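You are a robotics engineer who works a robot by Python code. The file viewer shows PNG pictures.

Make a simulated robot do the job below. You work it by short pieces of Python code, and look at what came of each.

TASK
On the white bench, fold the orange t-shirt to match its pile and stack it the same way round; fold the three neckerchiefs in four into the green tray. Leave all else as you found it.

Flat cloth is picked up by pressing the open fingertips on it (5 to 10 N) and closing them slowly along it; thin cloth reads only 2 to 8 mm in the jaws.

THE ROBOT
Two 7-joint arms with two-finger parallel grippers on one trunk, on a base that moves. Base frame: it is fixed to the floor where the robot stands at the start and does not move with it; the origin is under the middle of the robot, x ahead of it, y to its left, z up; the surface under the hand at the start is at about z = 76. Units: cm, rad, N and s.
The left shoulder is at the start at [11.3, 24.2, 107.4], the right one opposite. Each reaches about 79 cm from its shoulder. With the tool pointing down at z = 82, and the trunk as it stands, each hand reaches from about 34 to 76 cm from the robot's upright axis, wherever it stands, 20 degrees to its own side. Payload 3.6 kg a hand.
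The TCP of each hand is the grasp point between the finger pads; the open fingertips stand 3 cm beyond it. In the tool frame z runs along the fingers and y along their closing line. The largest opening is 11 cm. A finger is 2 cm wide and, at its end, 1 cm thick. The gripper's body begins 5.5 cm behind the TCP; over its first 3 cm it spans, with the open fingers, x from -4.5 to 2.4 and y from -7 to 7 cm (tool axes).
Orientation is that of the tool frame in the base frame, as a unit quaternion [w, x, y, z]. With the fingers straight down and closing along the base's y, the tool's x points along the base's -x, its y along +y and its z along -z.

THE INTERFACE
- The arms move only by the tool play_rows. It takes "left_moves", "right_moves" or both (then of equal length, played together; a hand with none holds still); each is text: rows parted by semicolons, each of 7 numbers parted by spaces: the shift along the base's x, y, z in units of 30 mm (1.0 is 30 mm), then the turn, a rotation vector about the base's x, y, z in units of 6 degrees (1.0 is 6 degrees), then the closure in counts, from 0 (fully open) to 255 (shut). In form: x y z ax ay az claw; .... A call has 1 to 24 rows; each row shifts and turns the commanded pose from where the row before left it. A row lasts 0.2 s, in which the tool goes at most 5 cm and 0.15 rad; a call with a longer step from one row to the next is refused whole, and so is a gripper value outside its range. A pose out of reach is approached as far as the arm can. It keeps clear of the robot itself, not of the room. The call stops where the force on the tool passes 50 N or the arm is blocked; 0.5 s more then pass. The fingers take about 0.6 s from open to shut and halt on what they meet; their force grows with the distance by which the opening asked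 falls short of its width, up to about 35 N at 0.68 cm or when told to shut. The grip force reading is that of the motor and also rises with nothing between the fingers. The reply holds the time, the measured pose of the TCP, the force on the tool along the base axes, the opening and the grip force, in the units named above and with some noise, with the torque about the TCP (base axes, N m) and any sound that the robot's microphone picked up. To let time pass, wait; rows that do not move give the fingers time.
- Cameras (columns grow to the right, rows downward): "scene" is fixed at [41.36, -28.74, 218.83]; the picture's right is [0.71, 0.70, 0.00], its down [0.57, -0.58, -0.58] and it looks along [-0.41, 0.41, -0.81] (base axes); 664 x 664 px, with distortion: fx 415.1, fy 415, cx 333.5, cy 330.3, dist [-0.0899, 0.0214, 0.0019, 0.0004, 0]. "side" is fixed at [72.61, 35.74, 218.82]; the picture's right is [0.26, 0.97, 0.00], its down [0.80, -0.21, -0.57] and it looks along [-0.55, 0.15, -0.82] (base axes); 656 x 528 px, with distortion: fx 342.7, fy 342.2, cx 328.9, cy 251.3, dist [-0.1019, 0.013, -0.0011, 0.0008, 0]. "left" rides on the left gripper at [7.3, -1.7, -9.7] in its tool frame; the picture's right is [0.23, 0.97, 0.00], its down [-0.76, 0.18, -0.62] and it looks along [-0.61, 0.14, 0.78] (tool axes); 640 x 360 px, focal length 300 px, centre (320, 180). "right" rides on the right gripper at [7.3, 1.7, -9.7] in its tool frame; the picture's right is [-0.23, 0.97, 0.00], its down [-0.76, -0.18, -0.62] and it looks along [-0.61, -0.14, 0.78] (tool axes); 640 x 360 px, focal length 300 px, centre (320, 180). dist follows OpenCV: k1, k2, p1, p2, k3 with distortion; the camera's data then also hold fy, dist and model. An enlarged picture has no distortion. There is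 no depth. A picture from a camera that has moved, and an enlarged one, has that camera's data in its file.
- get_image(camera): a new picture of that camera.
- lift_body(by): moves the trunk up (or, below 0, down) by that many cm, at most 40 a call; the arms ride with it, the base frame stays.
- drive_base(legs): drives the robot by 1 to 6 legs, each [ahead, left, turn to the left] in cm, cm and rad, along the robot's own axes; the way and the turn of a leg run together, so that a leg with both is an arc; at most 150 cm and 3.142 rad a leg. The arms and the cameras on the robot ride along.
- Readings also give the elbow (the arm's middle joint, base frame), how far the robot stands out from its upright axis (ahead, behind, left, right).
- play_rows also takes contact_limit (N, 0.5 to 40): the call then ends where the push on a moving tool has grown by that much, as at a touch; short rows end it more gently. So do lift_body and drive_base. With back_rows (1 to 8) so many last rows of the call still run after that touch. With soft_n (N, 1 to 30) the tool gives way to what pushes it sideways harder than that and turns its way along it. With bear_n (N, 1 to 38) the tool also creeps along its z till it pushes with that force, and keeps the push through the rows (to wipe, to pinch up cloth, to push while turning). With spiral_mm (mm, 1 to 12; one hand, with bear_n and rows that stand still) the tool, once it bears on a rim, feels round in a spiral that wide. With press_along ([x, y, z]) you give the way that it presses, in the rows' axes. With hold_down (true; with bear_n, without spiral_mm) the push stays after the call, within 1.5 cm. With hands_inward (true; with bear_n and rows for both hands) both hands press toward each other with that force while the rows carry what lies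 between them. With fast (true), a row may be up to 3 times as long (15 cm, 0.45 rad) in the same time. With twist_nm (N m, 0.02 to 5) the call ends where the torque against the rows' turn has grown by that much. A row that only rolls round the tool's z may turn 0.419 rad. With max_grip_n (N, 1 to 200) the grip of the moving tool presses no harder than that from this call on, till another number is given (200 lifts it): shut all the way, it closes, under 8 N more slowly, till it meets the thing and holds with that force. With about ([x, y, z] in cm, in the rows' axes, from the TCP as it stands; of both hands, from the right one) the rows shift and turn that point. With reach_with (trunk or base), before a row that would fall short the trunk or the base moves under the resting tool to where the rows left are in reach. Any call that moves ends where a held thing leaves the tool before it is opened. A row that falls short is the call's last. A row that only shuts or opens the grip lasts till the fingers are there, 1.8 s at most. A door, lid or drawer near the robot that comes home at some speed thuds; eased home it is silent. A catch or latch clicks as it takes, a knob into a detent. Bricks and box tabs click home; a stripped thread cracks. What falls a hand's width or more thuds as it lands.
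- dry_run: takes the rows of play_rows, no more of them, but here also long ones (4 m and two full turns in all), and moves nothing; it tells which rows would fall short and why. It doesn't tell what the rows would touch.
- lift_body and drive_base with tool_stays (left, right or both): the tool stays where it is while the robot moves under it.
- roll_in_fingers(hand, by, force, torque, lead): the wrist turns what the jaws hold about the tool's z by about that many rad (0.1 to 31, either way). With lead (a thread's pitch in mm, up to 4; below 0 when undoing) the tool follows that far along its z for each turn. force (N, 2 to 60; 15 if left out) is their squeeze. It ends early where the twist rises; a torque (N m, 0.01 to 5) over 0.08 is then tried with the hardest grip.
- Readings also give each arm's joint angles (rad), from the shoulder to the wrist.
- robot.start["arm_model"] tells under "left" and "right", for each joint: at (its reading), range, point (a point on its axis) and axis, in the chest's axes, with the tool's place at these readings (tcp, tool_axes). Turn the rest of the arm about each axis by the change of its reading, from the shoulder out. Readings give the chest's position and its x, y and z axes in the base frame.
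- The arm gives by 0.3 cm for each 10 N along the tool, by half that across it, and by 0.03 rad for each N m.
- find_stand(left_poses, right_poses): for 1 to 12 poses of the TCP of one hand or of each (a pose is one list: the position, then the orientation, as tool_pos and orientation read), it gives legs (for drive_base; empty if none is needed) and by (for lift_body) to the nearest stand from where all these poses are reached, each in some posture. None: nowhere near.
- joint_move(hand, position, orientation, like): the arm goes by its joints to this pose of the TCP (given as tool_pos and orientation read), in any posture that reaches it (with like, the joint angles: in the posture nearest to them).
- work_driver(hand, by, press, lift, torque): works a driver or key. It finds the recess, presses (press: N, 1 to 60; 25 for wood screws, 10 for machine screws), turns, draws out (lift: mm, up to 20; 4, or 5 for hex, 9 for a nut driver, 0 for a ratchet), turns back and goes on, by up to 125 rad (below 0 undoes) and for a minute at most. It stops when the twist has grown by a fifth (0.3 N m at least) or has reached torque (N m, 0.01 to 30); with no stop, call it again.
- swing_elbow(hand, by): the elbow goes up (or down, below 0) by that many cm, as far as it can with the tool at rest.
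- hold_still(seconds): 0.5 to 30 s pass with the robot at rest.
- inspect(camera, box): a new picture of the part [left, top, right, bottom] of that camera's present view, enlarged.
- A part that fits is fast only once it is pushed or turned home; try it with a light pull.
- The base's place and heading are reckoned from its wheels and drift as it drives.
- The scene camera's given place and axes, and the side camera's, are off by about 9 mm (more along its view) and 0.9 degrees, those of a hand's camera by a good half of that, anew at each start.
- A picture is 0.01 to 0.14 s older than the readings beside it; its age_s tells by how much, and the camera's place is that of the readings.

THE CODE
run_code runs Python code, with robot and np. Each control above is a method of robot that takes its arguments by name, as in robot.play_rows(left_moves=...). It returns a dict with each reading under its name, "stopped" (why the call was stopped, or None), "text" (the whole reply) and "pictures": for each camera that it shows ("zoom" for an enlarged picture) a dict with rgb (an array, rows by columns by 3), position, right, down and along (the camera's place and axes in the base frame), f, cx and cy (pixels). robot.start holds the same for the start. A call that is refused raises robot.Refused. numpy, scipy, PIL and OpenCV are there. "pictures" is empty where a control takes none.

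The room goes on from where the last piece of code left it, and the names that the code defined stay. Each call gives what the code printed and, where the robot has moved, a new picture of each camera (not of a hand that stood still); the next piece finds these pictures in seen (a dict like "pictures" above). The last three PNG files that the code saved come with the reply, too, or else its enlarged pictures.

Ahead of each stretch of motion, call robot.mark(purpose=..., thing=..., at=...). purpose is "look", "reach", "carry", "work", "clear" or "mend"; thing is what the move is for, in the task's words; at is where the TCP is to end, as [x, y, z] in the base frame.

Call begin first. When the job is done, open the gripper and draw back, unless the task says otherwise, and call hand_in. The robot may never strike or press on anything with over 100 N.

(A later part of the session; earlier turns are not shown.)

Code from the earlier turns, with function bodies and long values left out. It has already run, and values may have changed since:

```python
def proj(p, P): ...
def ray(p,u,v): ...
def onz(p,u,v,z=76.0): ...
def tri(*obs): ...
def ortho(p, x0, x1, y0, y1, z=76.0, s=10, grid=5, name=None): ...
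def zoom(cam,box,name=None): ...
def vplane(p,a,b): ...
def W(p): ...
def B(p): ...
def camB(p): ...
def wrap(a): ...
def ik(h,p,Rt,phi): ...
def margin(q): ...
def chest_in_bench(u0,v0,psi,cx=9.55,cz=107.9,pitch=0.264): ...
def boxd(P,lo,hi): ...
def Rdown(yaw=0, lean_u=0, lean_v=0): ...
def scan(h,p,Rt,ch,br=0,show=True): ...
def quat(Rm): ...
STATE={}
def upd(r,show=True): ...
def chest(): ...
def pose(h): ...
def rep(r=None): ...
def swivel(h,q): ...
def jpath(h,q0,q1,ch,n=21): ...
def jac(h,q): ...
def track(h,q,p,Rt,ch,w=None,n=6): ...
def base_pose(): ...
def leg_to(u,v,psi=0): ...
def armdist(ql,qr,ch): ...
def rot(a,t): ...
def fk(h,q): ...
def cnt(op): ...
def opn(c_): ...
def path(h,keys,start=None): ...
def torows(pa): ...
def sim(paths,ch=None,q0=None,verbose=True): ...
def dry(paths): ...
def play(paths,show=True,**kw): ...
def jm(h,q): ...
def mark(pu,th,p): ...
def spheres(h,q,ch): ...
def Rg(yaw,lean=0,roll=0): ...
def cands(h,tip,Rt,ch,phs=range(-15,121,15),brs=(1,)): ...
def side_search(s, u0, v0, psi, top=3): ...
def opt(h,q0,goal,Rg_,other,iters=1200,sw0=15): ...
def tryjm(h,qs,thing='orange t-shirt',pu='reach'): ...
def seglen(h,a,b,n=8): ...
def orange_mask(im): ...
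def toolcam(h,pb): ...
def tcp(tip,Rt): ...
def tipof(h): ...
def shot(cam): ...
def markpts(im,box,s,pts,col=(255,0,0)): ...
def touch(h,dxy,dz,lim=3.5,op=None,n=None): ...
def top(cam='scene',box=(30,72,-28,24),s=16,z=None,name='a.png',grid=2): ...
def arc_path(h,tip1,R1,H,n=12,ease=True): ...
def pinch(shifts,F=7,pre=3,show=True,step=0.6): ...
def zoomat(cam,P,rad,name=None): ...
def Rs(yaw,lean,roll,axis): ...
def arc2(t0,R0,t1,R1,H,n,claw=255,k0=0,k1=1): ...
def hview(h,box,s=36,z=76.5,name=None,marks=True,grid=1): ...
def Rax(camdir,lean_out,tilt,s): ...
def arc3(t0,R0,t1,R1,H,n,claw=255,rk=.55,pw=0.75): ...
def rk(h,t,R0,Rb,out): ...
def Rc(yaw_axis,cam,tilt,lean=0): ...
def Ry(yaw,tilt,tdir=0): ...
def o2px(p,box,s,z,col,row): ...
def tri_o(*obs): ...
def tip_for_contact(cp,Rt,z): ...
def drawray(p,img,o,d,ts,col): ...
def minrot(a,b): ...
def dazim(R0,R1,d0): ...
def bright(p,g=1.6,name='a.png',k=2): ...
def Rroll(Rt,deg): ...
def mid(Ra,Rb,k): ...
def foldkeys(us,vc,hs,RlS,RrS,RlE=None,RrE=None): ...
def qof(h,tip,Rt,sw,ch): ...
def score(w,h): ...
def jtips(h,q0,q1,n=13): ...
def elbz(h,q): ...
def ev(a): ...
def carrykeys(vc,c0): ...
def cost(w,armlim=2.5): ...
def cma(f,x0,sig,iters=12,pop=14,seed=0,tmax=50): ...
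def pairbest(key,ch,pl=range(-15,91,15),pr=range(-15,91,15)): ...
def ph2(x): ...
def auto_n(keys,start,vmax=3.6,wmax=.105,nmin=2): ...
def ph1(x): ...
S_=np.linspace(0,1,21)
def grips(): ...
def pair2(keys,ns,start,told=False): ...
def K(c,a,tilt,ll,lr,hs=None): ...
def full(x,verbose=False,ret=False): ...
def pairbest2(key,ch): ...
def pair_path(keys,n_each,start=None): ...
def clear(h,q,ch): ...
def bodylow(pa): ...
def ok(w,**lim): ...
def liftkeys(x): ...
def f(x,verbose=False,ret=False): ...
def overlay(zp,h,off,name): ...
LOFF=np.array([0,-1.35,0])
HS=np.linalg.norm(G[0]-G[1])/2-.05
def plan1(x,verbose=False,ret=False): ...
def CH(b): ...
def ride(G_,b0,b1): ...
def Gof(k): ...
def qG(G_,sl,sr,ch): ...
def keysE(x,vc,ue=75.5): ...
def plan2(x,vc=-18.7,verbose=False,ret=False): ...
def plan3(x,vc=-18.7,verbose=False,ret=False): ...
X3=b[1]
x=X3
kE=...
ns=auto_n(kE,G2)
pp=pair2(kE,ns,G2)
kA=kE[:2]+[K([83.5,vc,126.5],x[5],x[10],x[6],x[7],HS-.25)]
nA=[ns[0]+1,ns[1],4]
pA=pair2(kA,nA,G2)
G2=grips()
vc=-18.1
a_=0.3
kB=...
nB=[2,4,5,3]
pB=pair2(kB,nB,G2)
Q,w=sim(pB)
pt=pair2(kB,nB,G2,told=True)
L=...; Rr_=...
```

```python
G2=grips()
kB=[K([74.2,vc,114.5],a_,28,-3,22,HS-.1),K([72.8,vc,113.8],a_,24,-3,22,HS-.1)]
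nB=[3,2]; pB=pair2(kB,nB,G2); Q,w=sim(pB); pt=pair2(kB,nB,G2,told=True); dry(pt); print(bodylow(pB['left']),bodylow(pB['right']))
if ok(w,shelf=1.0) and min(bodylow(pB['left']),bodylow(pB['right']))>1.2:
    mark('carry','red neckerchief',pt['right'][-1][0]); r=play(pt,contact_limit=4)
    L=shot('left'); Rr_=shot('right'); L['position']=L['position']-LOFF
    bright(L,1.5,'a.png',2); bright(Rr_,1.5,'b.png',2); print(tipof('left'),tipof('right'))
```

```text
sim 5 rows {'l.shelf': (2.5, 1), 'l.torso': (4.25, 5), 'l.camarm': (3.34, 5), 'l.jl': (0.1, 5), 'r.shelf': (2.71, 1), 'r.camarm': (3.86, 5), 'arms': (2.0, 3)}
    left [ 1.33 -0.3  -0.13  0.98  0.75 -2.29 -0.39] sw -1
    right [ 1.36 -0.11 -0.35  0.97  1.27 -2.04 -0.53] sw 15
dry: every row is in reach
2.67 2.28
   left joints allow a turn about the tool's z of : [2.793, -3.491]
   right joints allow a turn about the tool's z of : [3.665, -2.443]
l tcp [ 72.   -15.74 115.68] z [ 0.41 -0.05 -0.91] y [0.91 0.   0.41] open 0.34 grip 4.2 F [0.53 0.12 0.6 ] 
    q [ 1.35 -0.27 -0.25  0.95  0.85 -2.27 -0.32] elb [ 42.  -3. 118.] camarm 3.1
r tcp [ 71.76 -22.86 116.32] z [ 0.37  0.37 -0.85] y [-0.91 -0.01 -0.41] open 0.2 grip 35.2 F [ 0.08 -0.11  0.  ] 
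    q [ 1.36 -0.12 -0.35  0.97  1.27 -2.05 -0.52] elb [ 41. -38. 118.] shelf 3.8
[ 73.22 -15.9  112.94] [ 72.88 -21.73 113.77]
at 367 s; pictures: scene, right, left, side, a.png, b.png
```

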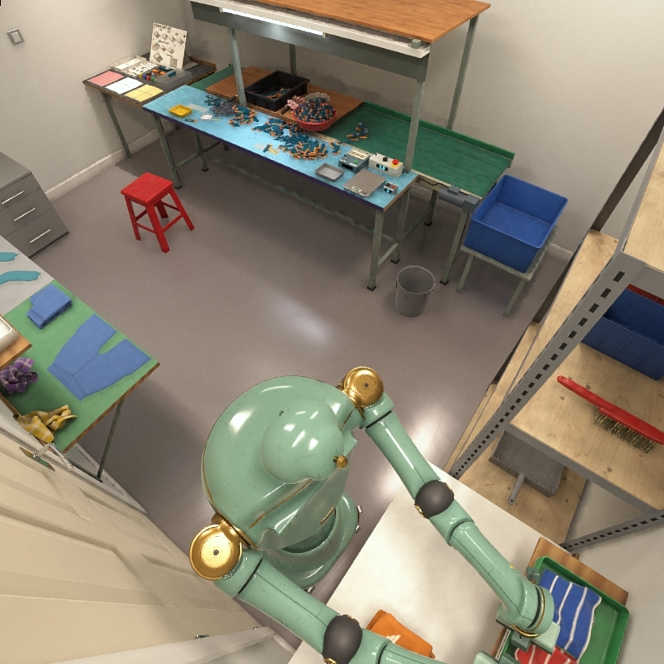

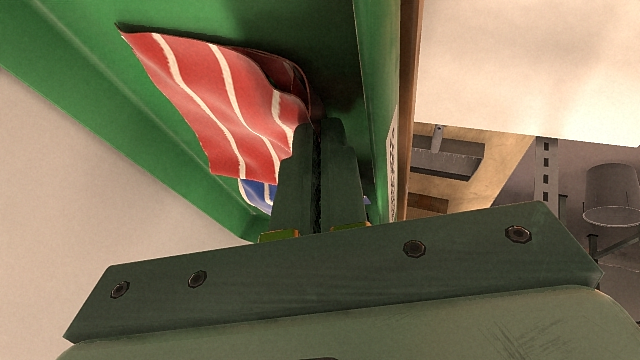

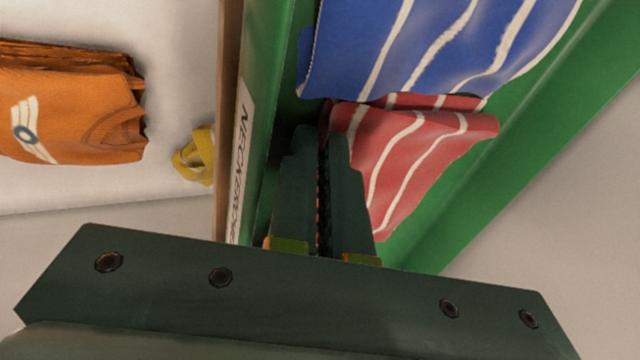

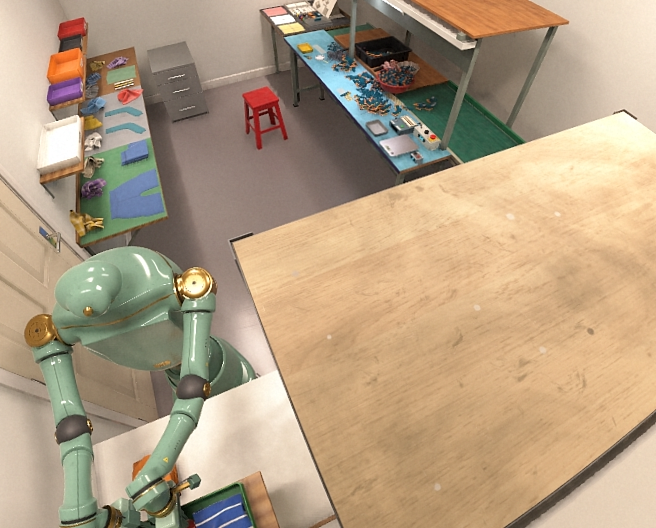

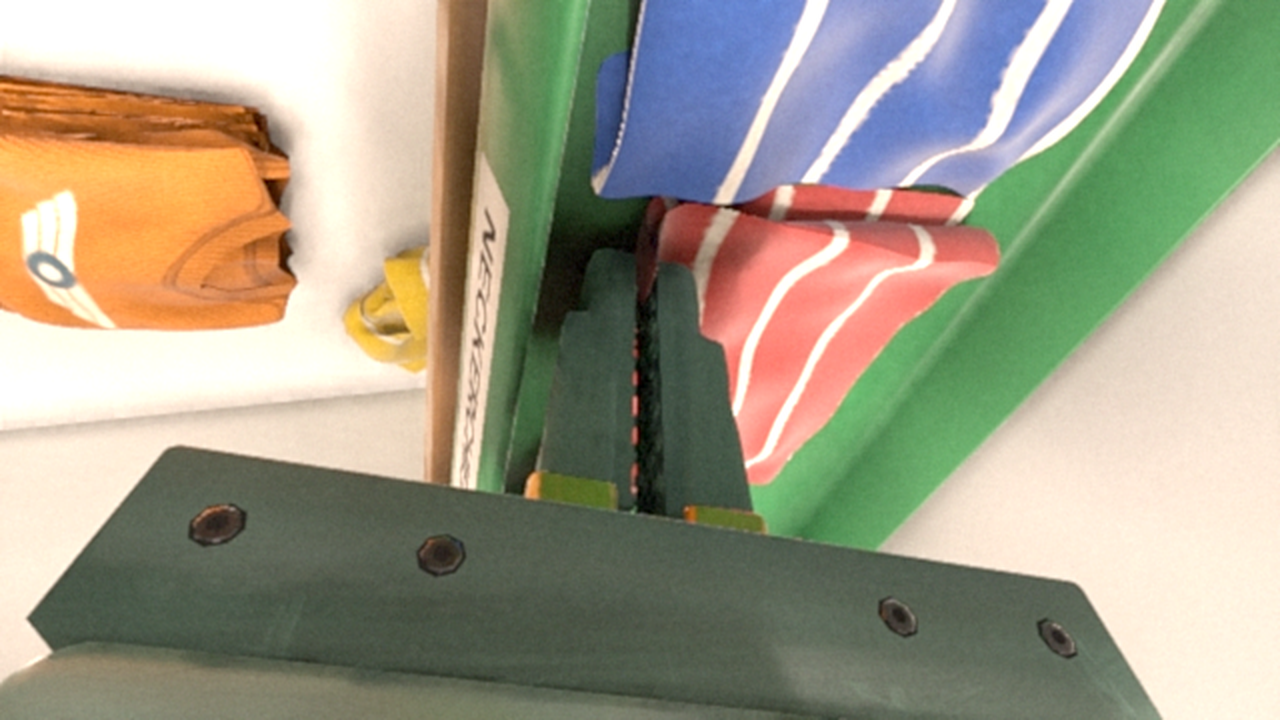

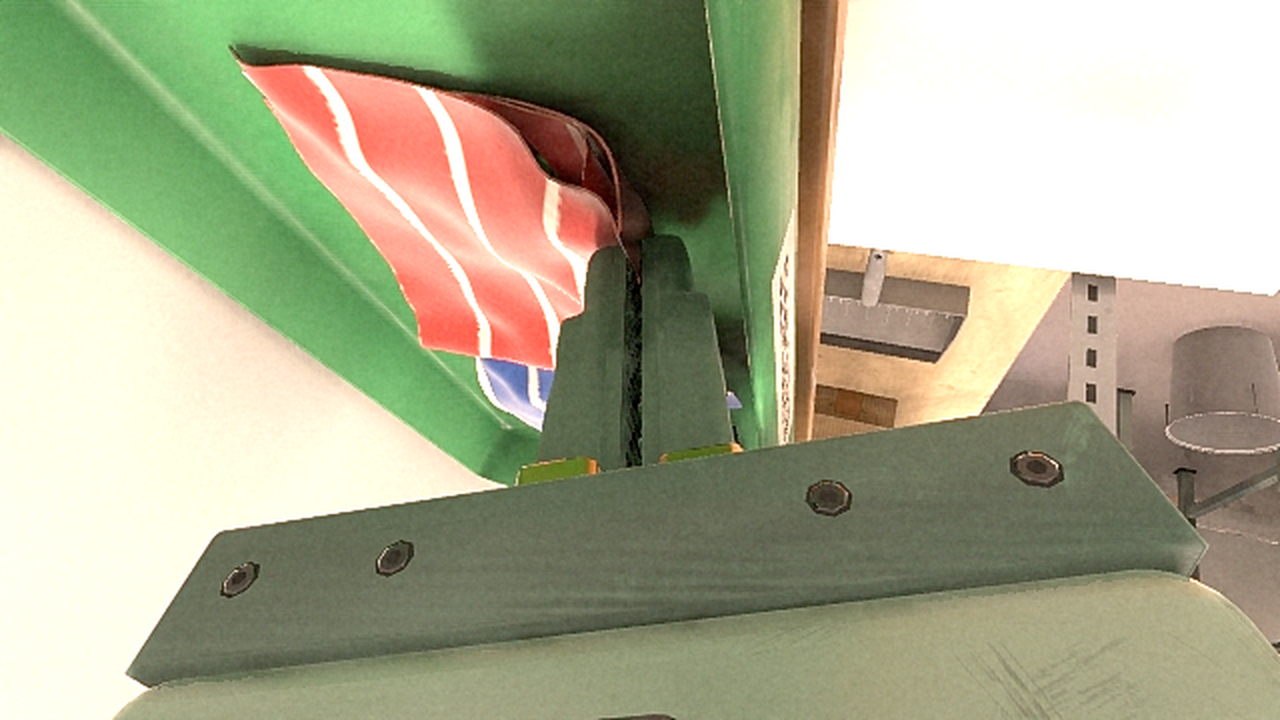

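```python
pl_,Rl=pose('left'); pr_,Rr=pose('right')
Rl2,Rr2=Rc(0,1,38,-4),Rc(0,-1,38,22)
pl=path('left',[(2,pl_+[.3,0,.6],None,1.7),(1,None,None,None),(3,pl_+[-1.1,0.2,3.8],None,None),(3,pl_+[-2.6,0.8,6.8],Rl2,None)])
pr=path('right',[(2,pr_+[.35,0,.1],None,1.7),(1,None,None,None),(3,pr_+[-0.9,-1.2,3.2],None,None),(3,pr_+[-2.4,-2.0,6.2],Rr2,None)])
Q,w=sim({'left':pl,'right':pr}); print(bodylow(pl),bodylow(pr))
if ok(w,shelf=1.0):
    mark('clear','red neckerchief',pr[-1][0]); r=play({'left':pl,'right':pr})
    L=shot('left'); Rr_=shot('right'); L['position']=L['position']-LOFF
    bright(L,1.5,'a.png',2); bright(Rr_,1.5,'b.png',2); zs=zoomat('scene',[77,-15,113],11,'s.png')
```

```text
sim 9 rows {'l.shelf': (3.83, 1), 'l.torso': (4.22, 7), 'l.camarm': (2.95, 6), 'l.jl': (0.1, 6), 'r.shelf': (3.61, 2), 'r.camarm': (3.49, 7), 'arms': (0.59, 2)}
    left [ 1.27 -0.27 -0.26  1.33  0.84 -2.41 -0.27] sw 5
    right [ 1.28 -0.05 -0.33  1.36  1.27 -2.13 -0.45] sw 15
3.96 3.41
NOT OK {'arms': (0.59, 2)}
at 367 s; pictures: none, as the robot has not moved
```

```python
pl=path('left',[(2,pl_+[.3,0.2,.4],None,1.7),(1,pl_+[.2,0.4,.7],None,None),(3,pl_+[-0.8,0.7,3.8],Rc(0,1,28,-4),None),(3,pl_+[-2.6,1.2,6.8],Rl2,None)])
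pr=path('right',[(2,pr_+[.35,-0.3,.3],None,1.7),(1,pr_+[.3,-0.6,.6],None,None),(3,pr_+[-0.7,-1.6,3.4],Rc(0,-1,28,22),None),(3,pr_+[-2.4,-2.4,6.3],Rr2,None)])
Q,w=sim({'left':pl,'right':pr}); print(bodylow(pl),bodylow(pr))
if ok(w,shelf=1.0):
    mark('clear','red neckerchief',pr[-1][0]); r=play({'left':pl,'right':pr})
    L=shot('left'); Rr_=shot('right'); L['position']=L['position']-LOFF
    bright(L,1.5,'a.png',2); bright(Rr_,1.5,'b.png',2); zs=zoomat('scene',[77,-15,113],11,'s.png')
```

```text
sim 9 rows {'l.shelf': (3.62, 1), 'l.torso': (4.33, 9), 'l.camarm': (3.03, 8), 'l.jl': (0.13, 7), 'r.shelf': (3.68, 1), 'r.camarm': (3.55, 9), 'arms': (0.83, 1)}
    left [ 1.27 -0.27 -0.25  1.35  0.84 -2.42 -0.27] sw 4
    right [ 1.28 -0.04 -0.33  1.36  1.28 -2.13 -0.45] sw 15
3.96 3.46
NOT OK {'arms': (0.83, 1)}
at 367 s; pictures: none, as the robot has not moved
```

```python
if ok(w,shelf=1.0,arms=.5):
    mark('clear','red neckerchief',pr[-1][0]); r=play({'left':pl,'right':pr})
    L=shot('left'); Rr_=shot('right'); L['position']=L['position']-LOFF
    bright(L,1.5,'a.png',2); bright(Rr_,1.5,'b.png',2); zs=zoomat('scene',[77,-15,113],11,'s.png')
```

```text
left joints allow a turn about the tool's z of : [2.967, -3.491]
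   right joints allow a turn about the tool's z of : [3.665, -2.618]
l tcp [ 69.32 -14.59 122.47] z [ 0.62 -0.07 -0.78] y [0.79 0.   0.62] open 1.66 grip 0.1 F [ 0.97 -0.26 -0.2 ] 
    q [ 1.27 -0.23 -0.3   1.35  0.9  -2.43 -0.23] elb [ 42.  -2. 116.] camarm 2.9
r tcp [ 69.36 -25.28 122.65] z [ 0.58  0.37 -0.72] y [-0.78  0.01 -0.62] open 1.69 grip 0.1 F [ 0.   0.  -0.7] 
    q [ 1.27 -0.03 -0.34  1.38  1.27 -2.12 -0.45] elb [ 40. -41. 115.] camarm 3.6
at 369 s; pictures: scene, right, left, side, a.png, b.png, s.png
```

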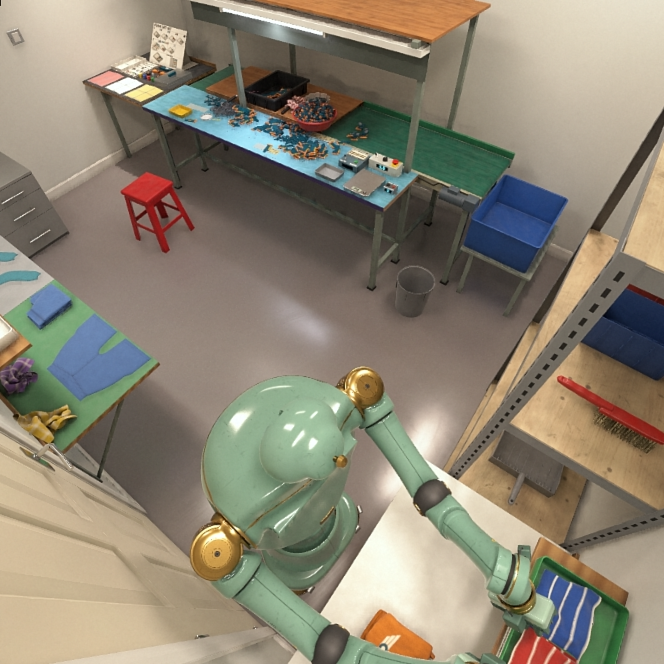

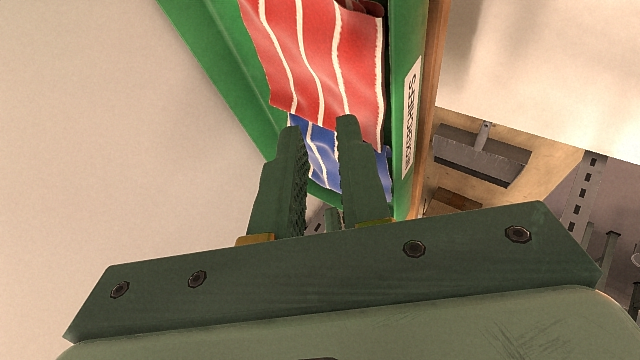

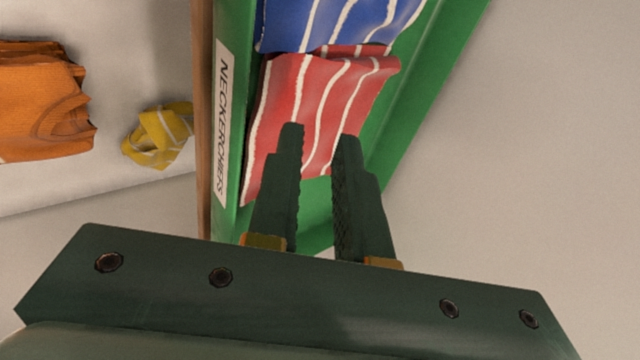

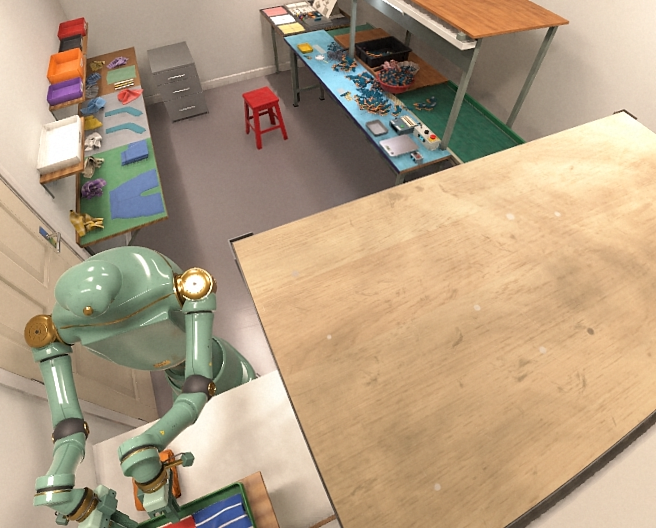

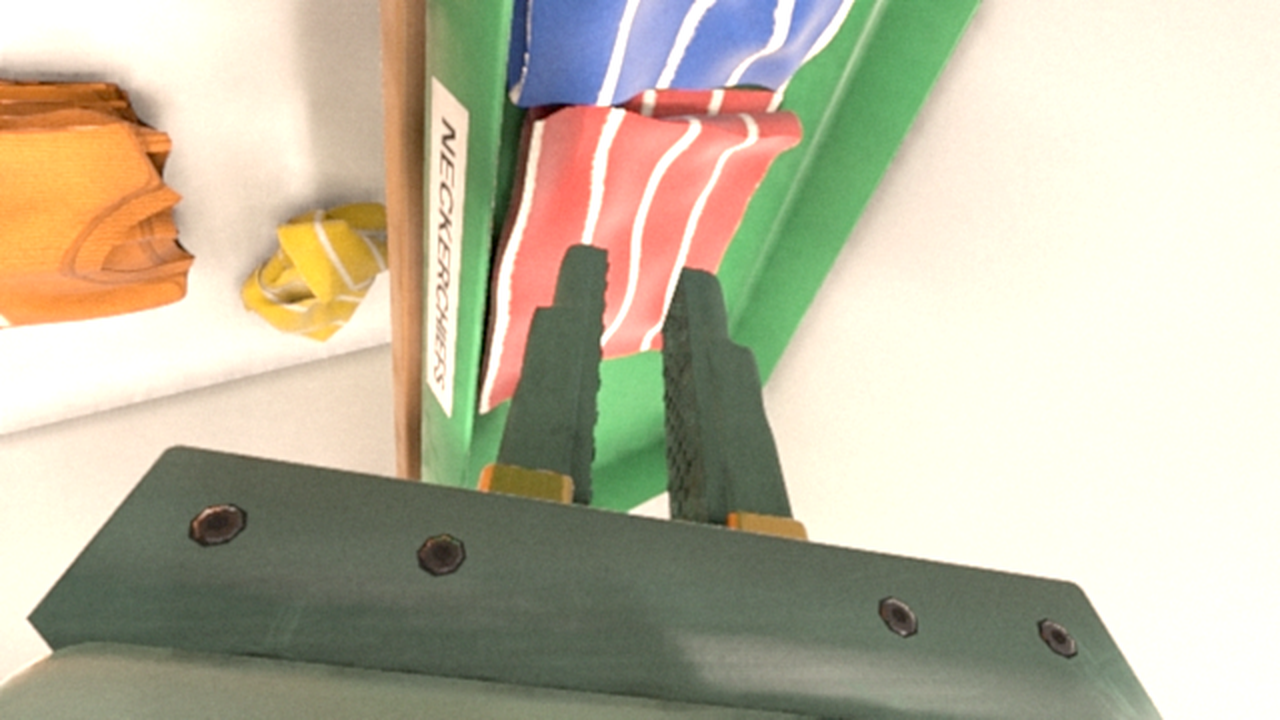

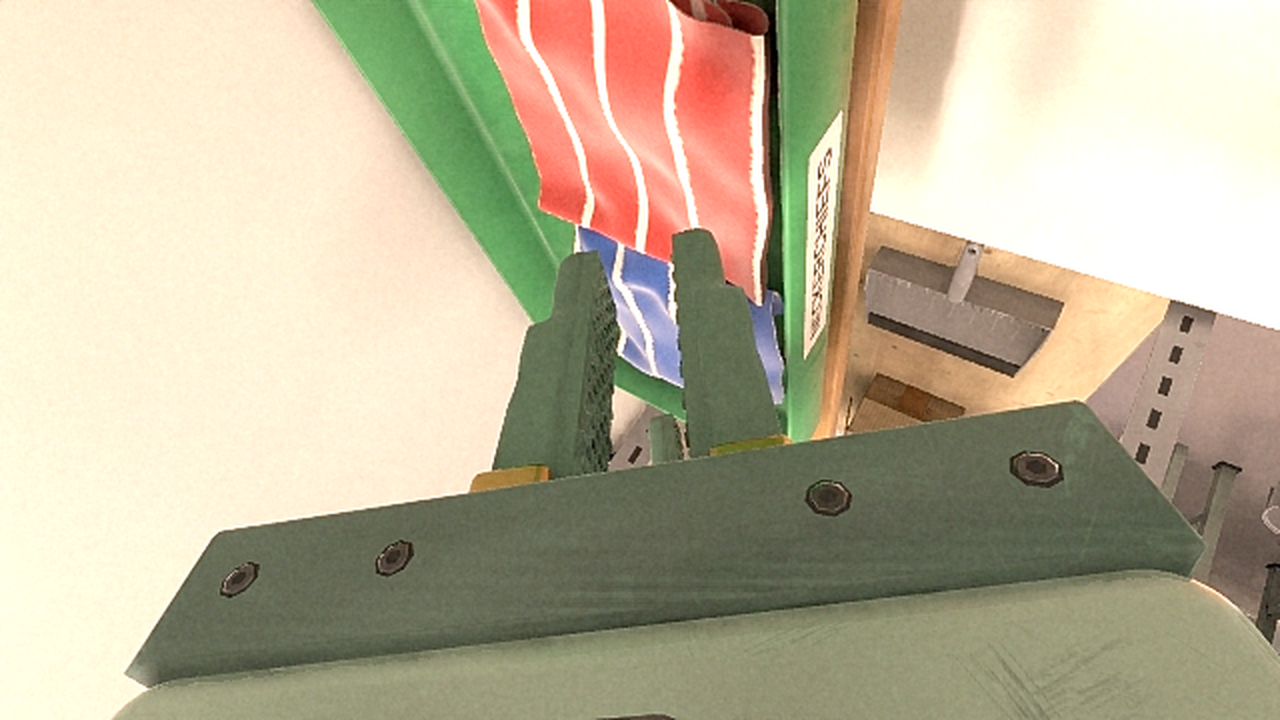

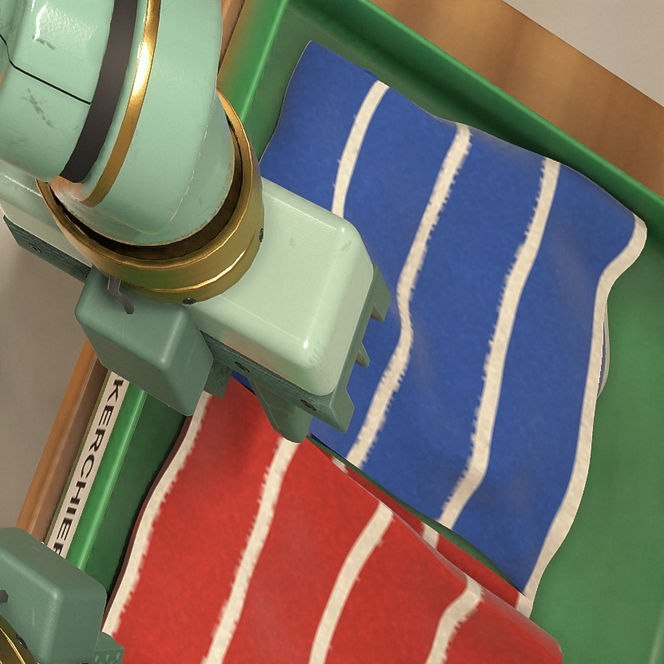

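```python
for nm,a,b in [('fold L',(538,122),(760,303)),('s6 L',(695,122),(642,247)),('s7 L',(750,117),(585,225)),('far L',(797,120),(541,205)),('fold R',(485,412),(757,38))]:
    print(nm,tri((L,a[0]/2,a[1]/2),(Rr_,b[0]/2,b[1]/2)))
print(tri((L,695/2,122/2),(zs,388,508)),tri((Rr_,642/2,247/2),(zs,388,508)),tri((Rr_,585/2,225/2),(zs,475,585)))
ortho(L,66,92,-40,-6,z=113,s=24,grid=2,name='a.png'); ortho(Rr_,66,92,-40,-6,z=113,s=24,grid=2,name='b.png')
zy=camB(zoom('left',[100,85,220,185])); zy['position']=zy['position']-LOFF; bright(zy,1.4,'c.png',2)
```

```text
fold L (array([ 72.09, -12.67, 113.59]), [0.04, 0.04])
s6 L (array([ 78.73, -13.07, 113.41]), [0.07, 0.07])
s7 L (array([ 82.15, -13.16, 113.32]), [0.12, 0.12])
far L (array([ 85.15, -13.39, 113.35]), [0.04, 0.04])
fold R (array([ 71.4 , -25.53, 113.5 ]), [0.21, 0.21])
(array([ 78.63, -13.28, 113.3 ]), [0.29, 0.29]) (array([ 78.3 , -13.58, 113.66]), [0.05, 0.05]) (array([ 81.48, -13.99, 113.91]), [0.06, 0.06])
at 369 s; pictures: a.png, b.png, c.png
```

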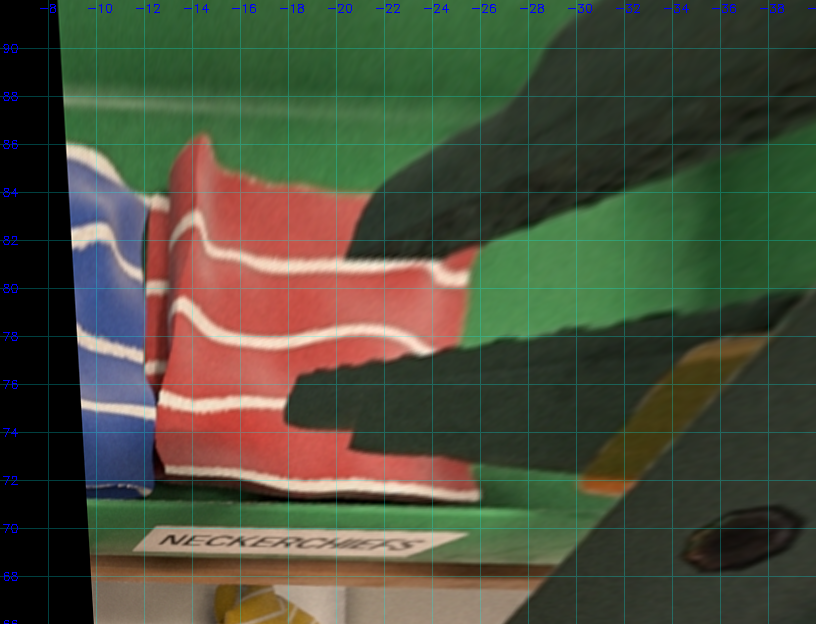

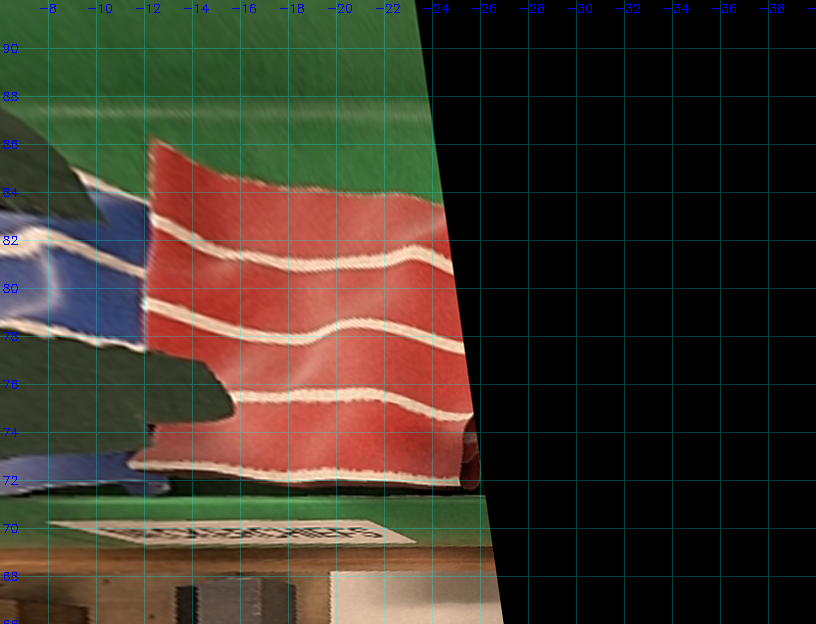

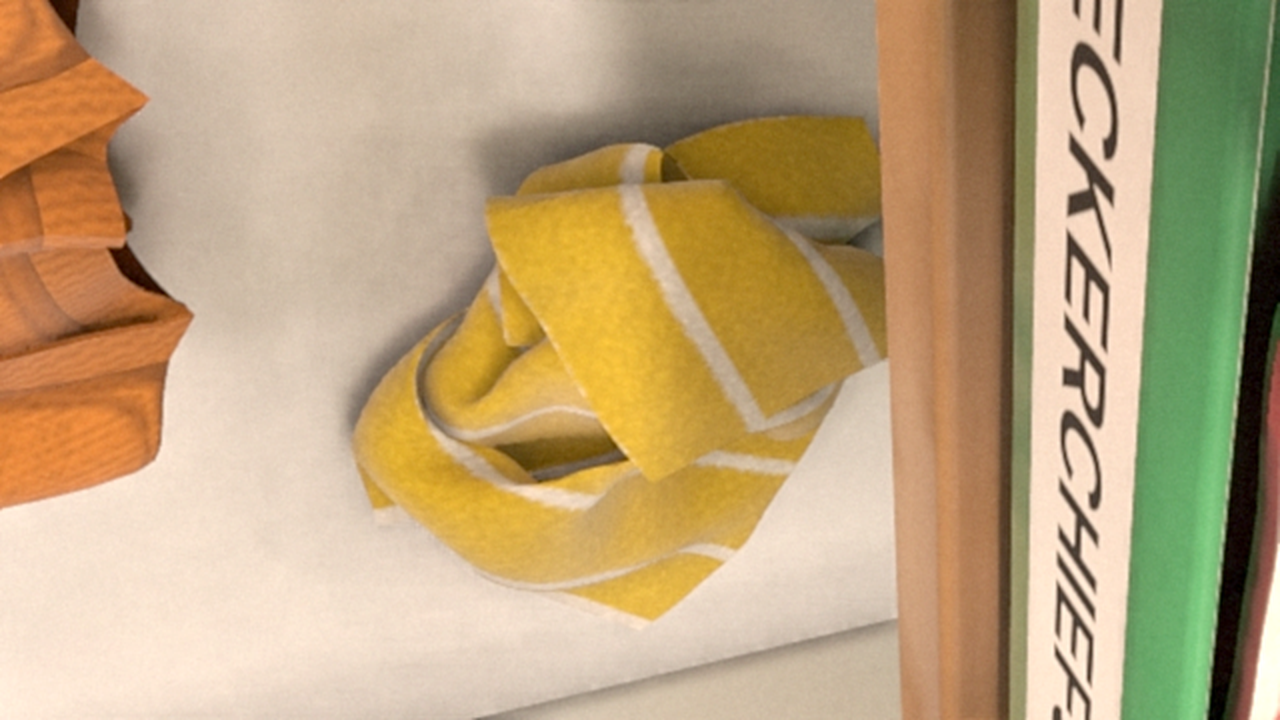

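```python
L0=dict(zy); Lfull=dict(L)
for nm,p in dict(top=(487,200),far=(865,118),a1=(380,520),a2=(645,625),fold=(655,480)).items():
    print(nm,[onz(zy,p[0]/2,p[1]/2,z).round(1).tolist() for z in(76.5,79,81)])
def trymove(tl_,Rl_,tr_,Rr_t,n=(5,12)):
    R0l,R0r=pose('left')[1],pose('right')[1]
    ml,mr=mid(R0l,Rl_,.3),mid(R0r,Rr_t,.3)
    pl=path('left',[(n[0],tcp([62,-11,120],ml),ml,None),(n[1],tcp(tl_,Rl_),Rl_,2.6)])
    pr=path('right',[(n[0],tcp([63,-27,119.5],mr),mr,None),(n[1],tcp(tr_,Rr_t),Rr_t,2.4)])
    Q,w=sim({'left':pl,'right':pr}); print(ok(w),bodylow(pl),bodylow(pr)); return pl,pr,Q
pl,pr,Q=trymove([50,-4,97],Rg(174,70),[61,-33,97],Rg(180,62))
```

```text
top [[70.8, -38.7, 76.5], [70.4, -37.1, 79.0], [70.1, -35.8, 81.0]]
far [[79.9, -37.8, 76.5], [79.0, -36.2, 79.0], [78.4, -35.0, 81.0]]
a1 [[66.9, -47.7, 76.5], [66.7, -45.6, 79.0], [66.5, -44.0, 81.0]]
a2 [[72.7, -53.5, 76.5], [72.2, -51.1, 79.0], [71.8, -49.3, 81.0]]
fold [[73.5, -48.2, 76.5], [73.0, -46.2, 79.0], [72.6, -44.5, 81.0]]
sim 17 rows {'l.post': (4.41, 13), 'l.torso': (1.57, 7), 'l.camarm': (3.1, 1), 'l.jl': (-0.2, 8), 'r.wall': (-7.55, 17), 'r.camarm': (3.38, 3), 'arms': (4.96, 1)}
    left [ 0.94  0.8  -1.74  2.39  0.14 -1.95 -0.85] sw 69
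    right [ 0.75  0.61 -1.1   2.03  0.32 -1.49 -1.53] sw 55
NOT OK {'l.jl': (-0.2, 8), 'r.wall': (-7.55, 17)}
False 10.35 9.31
at 369 s; pictures: none, as the robot has not moved
```

```python
for b in[(5.35,-7,0),(7.5,-7,0),(9,-7,0)]:
    ch=CH(b); print(b)
    for nm,tip,Rs in[('far',[79,-39,77.2],[(180,35),(180,45),(200,45),(215,40),(180,55)]),('top',[71.5,-37.5,80],[(140,20),(140,35),(120,50),(150,25)])]:
        for y_,l_ in Rs:
            cs=cands('right',tip,Rg(y_,l_),ch,phs=range(0,100,10))
            if cs:
                c_=max(cs,key=lambda t:t[2]); print('  ',nm,y_,l_,c_[0],c_[1],round(c_[2],1),c_[3])
            else: print('  ',nm,y_,l_,'none')
```

```text
(5.35, -7, 0)
   far 180 35 none
   far 180 45 none
   far 200 45 none
   far 215 40 none
   far 180 55 none
   top 140 20 none
   top 140 35 90 [ 1.19  0.36 -1.6   0.81  1.   -1.18 -1.27] -0.4 pile
   top 120 50 none
   top 150 25 90 [ 1.22  0.38 -1.55  0.74  1.26 -1.09 -1.72] 0.9 pile
(7.5, -7, 0)
   far 180 35 none
   far 180 45 none
   far 200 45 none
   far 215 40 none
   far 180 55 none
   top 140 20 90 [ 1.23  0.39 -1.55  0.76  1.37 -1.23 -1.54] 1.3 pile
   top 140 35 90 [ 1.18  0.44 -1.6   0.99  0.98 -1.26 -1.16] -0.4 pile
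   top 120 50 90 [ 1.15  0.14 -1.69  0.58  0.9  -1.47 -0.73] -2.0 pile
   top 150 25 90 [ 1.2   0.48 -1.55  0.94  1.2  -1.16 -1.58] 0.9 pile
(9, -7, 0)
   far 180 35 none
   far 180 45 90 [ 1.05  0.43 -1.44  0.63  0.89 -0.36 -2.38] -0.6 pile
   far 200 45 none
   far 215 40 none
   far 180 55 90 [ 0.97  0.45 -1.42  0.68 -0.01 -0.25 -1.57] -3.4 pile
   top 140 20 90 [ 1.22  0.46 -1.55  0.91  1.34 -1.27 -1.45] 1.3 pile
   top 140 35 90 [ 1.17  0.49 -1.6   1.1   0.97 -1.31 -1.1 ] -0.4 pile
   top 120 50 90 [ 1.15  0.22 -1.7   0.76  0.93 -1.57 -0.63] -2.0 pile
   top 150 25 90 [ 1.19  0.54 -1.54  1.06  1.18 -1.19 -1.51] 0.9 pile
at 369 s; pictures: none, as the robot has not moved
```

```python
ch=chest()
pl=path('left',[(4,pose('left')[0]+[-6,3,0],Rc(0,1,52,-4),2.6)]); pr=path('right',[(4,pose('right')[0]+[-6,-1,0],Rc(0,-1,52,20),2.4)])
Q,w=sim({'left':pl,'right':pr}); print(ok(w,arms=.5))
ql0=np.array(STATE['left_joint angles']); qr0=np.array(STATE['right_joint angles'])
for nm,ql_s,qr_s in(('direct',ql0,qr0),('after',Q['left'],Q['right'])):
  print(nm)
  for t_,R_,sw in[([50,-4,97],Rg(174,70),25),([52,-4,99],Rg(170,65),25)]:
    ql=qof('left',np.array(t_,float),R_,sw,ch); print(' L',ql,jpath('left',ql_s,ql,ch),round(min(armdist(ql_s+(ql-ql_s)*s,qr_s,ch) for s in S_),1)); print(jtips('left',ql_s,ql,7).round(0).tolist())
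  for t_,R_,sw in[([62,-31,98],Rg(165,50),10),([62,-31,98],Rg(165,50),20),([63,-32,97],Rg(155,45),20)]:
    qr=qof('right',np.array(t_,float),R_,sw,ch); print(' R',qr,jpath('right',qr_s,qr,ch),round(min(armdist(ql,qr_s+(qr-qr_s)*s,ch) for s in S_),1)); print(jtips('right',qr_s,qr,7).round(0).tolist())
```

```text
sim 4 rows {'l.torso': (4.34, 4), 'l.camarm': (2.87, 1), 'r.camarm': (3.34, 4)}
    left [ 1.02 -0.16 -0.38  1.87  0.85 -2.51 -0.21] sw 8
    right [ 1.06  0.05 -0.38  1.85  1.18 -2.14 -0.39] sw 17
True
direct
 L [ 0.08  0.58 -0.81  2.39 -0.22 -1.41 -1.72] (np.float64(10.6), np.float64(98.2), {'post': 11.4, 'rackshelf': 18.7, 'wall': 36.5, 'shelf': 1.5, 'table': 16.8, 'torso': 2.2, 'camarm': 2.9, 'pile': 21.7, 'back': 19.4}) 4.3
[[71.0, -15.0, 120.0], [72.0, -9.0, 114.0], [71.0, -5.0, 109.0], [68.0, -2.0, 104.0], [63.0, -1.0, 101.0], [57.0, -2.0, 98.0], [50.0, -4.0, 97.0]]
 L [ 0.09  0.5  -0.62  2.43  0.1  -1.44 -1.99] (np.float64(9.2), np.float64(100.4), {'post': 12.0, 'rackshelf': 18.3, 'wall': 36.5, 'shelf': 2.1, 'table': 16.5, 'torso': 4.8, 'camarm': 2.9, 'pile': 23.8, 'back': 19.4}) 4.3
[[71.0, -15.0, 120.0], [72.0, -10.0, 115.0], [71.0, -7.0, 109.0], [68.0, -4.0, 105.0], [64.0, -3.0, 102.0], [58.0, -3.0, 100.0], [52.0, -4.0, 99.0]]
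 R [ 0.51  0.03 -0.57  1.88  0.27 -1.91 -1.84] (np.float64(3.4), np.float64(100.0), {'post': 43.9, 'rackshelf': 44.9, 'wall': 9.2, 'shelf': 1.9, 'table': 17.1, 'torso': 2.9, 'camarm': 3.6, 'pile': 14.2, 'back': 19.2}) 14.2
[[71.0, -24.0, 121.0], [71.0, -26.0, 115.0], [70.0, -27.0, 111.0], [69.0, -28.0, 107.0], [67.0, -29.0, 103.0], [65.0, -30.0, 100.0], [62.0, -31.0, 98.0]]
 R [ 0.59  0.13 -0.69  1.88  0.4  -1.97 -1.67] (np.float64(3.4), np.float64(100.0), {'post': 43.9, 'rackshelf': 44.9, 'wall': 5.9, 'shelf': 2.0, 'table': 17.7, 'torso': 5.3, 'camarm': 3.6, 'pile': 14.3, 'back': 19.2}) 14.2
[[71.0, -24.0, 121.0], [71.0, -26.0, 116.0], [70.0, -28.0, 111.0], [69.0, -29.0, 107.0], [67.0, -30.0, 103.0], [65.0, -31.0, 100.0], [62.0, -31.0, 98.0]]
 R [ 0.67  0.08 -0.68  1.74  0.48 -2.13 -1.47] (np.float64(2.8), np.float64(99.2), {'post': 42.7, 'rackshelf': 43.6, 'wall': 7.5, 'shelf': 1.1, 'table': 18.6, 'torso': 5.0, 'camarm': 3.6, 'pile': 13.7, 'back': 19.2}) 14.1
[[71.0, -24.0, 121.0], [71.0, -26.0, 115.0], [70.0, -28.0, 111.0], [69.0, -29.0, 107.0], [68.0, -30.0, 103.0], [65.0, -31.0, 100.0], [63.0, -32.0, 97.0]]
after
 L [ 0.08  0.58 -0.81  2.39 -0.22 -1.41 -1.72] (np.float64(6.5), np.float64(98.2), {'post': 12.8, 'rackshelf': 19.1, 'wall': 39.5, 'shelf': 8.7, 'table': 16.5, 'torso': 2.2, 'camarm': 2.9, 'pile': 21.9, 'back': 27.5}) 8.0
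[[66.0, -12.0, 121.0], [66.0, -8.0, 115.0], [65.0, -6.0, 110.0], [63.0, -4.0, 106.0], [59.0, -3.0, 102.0], [55.0, -3.0, 99.0], [50.0, -4.0, 97.0]]
 L [ 0.09  0.5  -0.62  2.43  0.1  -1.44 -1.99] (np.float64(5.4), np.float64(100.4), {'post': 13.2, 'rackshelf': 18.4, 'wall': 39.5, 'shelf': 9.1, 'table': 16.3, 'torso': 4.3, 'camarm': 2.9, 'pile': 23.8, 'back': 27.5}) 8.0
[[66.0, -12.0, 121.0], [66.0, -9.0, 115.0], [65.0, -7.0, 111.0], [63.0, -5.0, 107.0], [60.0, -4.0, 103.0], [56.0, -4.0, 101.0], [52.0, -4.0, 99.0]]
 R [ 0.51  0.03 -0.57  1.88  0.27 -1.91 -1.84] (np.float64(2.2), np.float64(100.0), {'post': 43.9, 'rackshelf': 44.9, 'wall': 7.3, 'shelf': 6.7, 'table': 17.1, 'torso': 2.9, 'camarm': 3.3, 'pile': 14.5, 'back': 26.8}) 14.2
[[66.0, -25.0, 121.0], [66.0, -26.0, 117.0], [66.0, -27.0, 112.0], [66.0, -28.0, 108.0], [65.0, -29.0, 105.0], [64.0, -30.0, 101.0], [62.0, -31.0, 98.0]]
 R [ 0.59  0.13 -0.69  1.88  0.4  -1.97 -1.67] (np.float64(2.0), np.float64(100.0), {'post': 43.9, 'rackshelf': 44.9, 'wall': 5.9, 'shelf': 6.8, 'table': 17.7, 'torso': 5.3, 'camarm': 3.3, 'pile': 14.4, 'back': 26.9}) 14.2
[[66.0, -25.0, 121.0], [66.0, -26.0, 117.0], [66.0, -28.0, 112.0], [66.0, -29.0, 108.0], [65.0, -30.0, 105.0], [63.0, -30.0, 101.0], [62.0, -31.0, 98.0]]
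 R [ 0.67  0.08 -0.68  1.74  0.48 -2.13 -1.47] (np.float64(1.9), np.float64(99.2), {'post': 42.7, 'rackshelf': 43.6, 'wall': 7.3, 'shelf': 5.4, 'table': 18.6, 'torso': 5.0, 'camarm': 3.3, 'pile': 13.7, 'back': 26.2}) 14.1
[[66.0, -25.0, 121.0], [66.0, -26.0, 116.0], [66.0, -28.0, 112.0], [66.0, -29.0, 108.0], [65.0, -30.0, 104.0], [64.0, -31.0, 100.0], [63.0, -32.0, 97.0]]
at 369 s; pictures: none, as the robot has not moved
```

```python
pl=path('left',[(4,pose('left')[0]+[-8.5,3,0],Rc(0,1,57,-4),2.6)]); pr=path('right',[(4,pose('right')[0]+[-8.5,-1,0],Rc(0,-1,57,20),2.4)])
Q,w=sim({'left':pl,'right':pr})
if ok(w,arms=.5):
    mark('clear','red neckerchief',pr[-1][0]); r=play({'left':pl,'right':pr},show=False)
    ch=chest(); ql0=np.array(STATE['left_joint angles']); qr0=np.array(STATE['right_joint angles'])
    qr=qof('right',np.array([62,-31,98.]),Rg(165,50),15,ch); jp=jpath('right',qr0,qr,ch); print(jp,jtips('right',qr0,qr)[:,0].max(),min(armdist(ql0,qr0+(qr-qr0)*s,ch) for s in S_))
    ql=qof('left',np.array([52,-4,99.]),Rg(170,68),28,ch); jl=jpath('left',ql0,ql,ch); print(ql,jl,jtips('left',ql0,ql)[:,0].max())
    if min(jp[2].values())>2.7 and min(jl[2].values())>2.5:
        r=tryjm('right',[qr],thing='yellow neckerchief',pu='reach')
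        r=tryjm('left',[ql],thing='yellow neckerchief',pu='reach')
        print(swivel('left',np.array(STATE['left_joint angles'])),swivel('right',np.array(STATE['right_joint angles'])))
        zr=zoomat('right',[74,-43,79],10); bright(zr,1.4,'a.png'); zl=zoomat('left',[74,-43,79],9); zl['position']=zl['position']-LOFF; bright(zl,1.4,'b.png')
```

```text
sim 4 rows {'l.torso': (4.11, 3), 'l.camarm': (2.81, 4), 'r.camarm': (3.33, 3)}
    left [ 0.96 -0.14 -0.44  2.01  0.81 -2.51 -0.18] sw 10
    right [ 0.98  0.07 -0.39  2.01  1.13 -2.12 -0.38] sw 17
(np.float64(1.9), np.float64(100.0), {'post': 43.9, 'rackshelf': 44.9, 'wall': 7.0, 'shelf': 8.3, 'table': 17.3, 'torso': 4.1, 'camarm': 3.3, 'pile': 14.4, 'back': 29.2}) 64.49309564504624 7.991152703450804
[ 0.1   0.55 -0.67  2.42  0.   -1.38 -1.92] (np.float64(4.8), np.float64(100.3), {'post': 13.3, 'rackshelf': 18.7, 'wall': 39.6, 'shelf': 11.5, 'table': 16.4, 'torso': 3.9, 'camarm': 2.9, 'pile': 23.5, 'back': 30.7}) 63.431384933823395
l tcp [ 60.85 -11.57 122.46] z [ 0.84 -0.07 -0.54] y [ 0.55 -0.    0.84] open 2.56 grip 0.1 F [ 0.94 -0.45 -0.2 ] 
    q [ 0.96 -0.14 -0.44  2.01  0.82 -2.52 -0.18] elb [ 38.   0. 107.] camarm 2.8
r tcp [ 59.69 -30.43  99.94] z [ 0.74 -0.2  -0.64] y [-0.26 -0.97  0.01] open 2.39 grip 0.1 F [ 0.33  0.15 -0.3 ] 
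    q [ 0.56  0.09 -0.63  1.89  0.34 -1.95 -1.75] elb [ 26. -43.  98.] torso 4.3
accepted [ 0.55  0.08 -0.63  1.88  0.34 -1.94 -1.76] 372.4
l tcp [ 49.14  -3.43 100.22] z [ 0.91 -0.16 -0.37] y [-0.17 -0.99 -0.  ] open 2.56 grip 0.2 F [0.92 0.06 0.  ] 
    q [ 0.11  0.56 -0.68  2.42  0.   -1.39 -1.9 ] elb [17. 22. 98.] torso 4.6
r tcp [ 59.72 -30.42 100.01] z [ 0.74 -0.2  -0.64] y [-0.26 -0.97  0.  ] open 2.39 grip 0.1 F [ 0.3  -0.05 -0.1 ] 
    q [ 0.56  0.08 -0.63  1.88  0.34 -1.95 -1.75] elb [ 26. -43.  98.] torso 4.2
accepted [ 0.1   0.55 -0.67  2.42  0.   -1.38 -1.92] 374.7
29.053916819442716 15.404274835267303
at 375 s; pictures: scene, right, left, side, a.png, b.png
```

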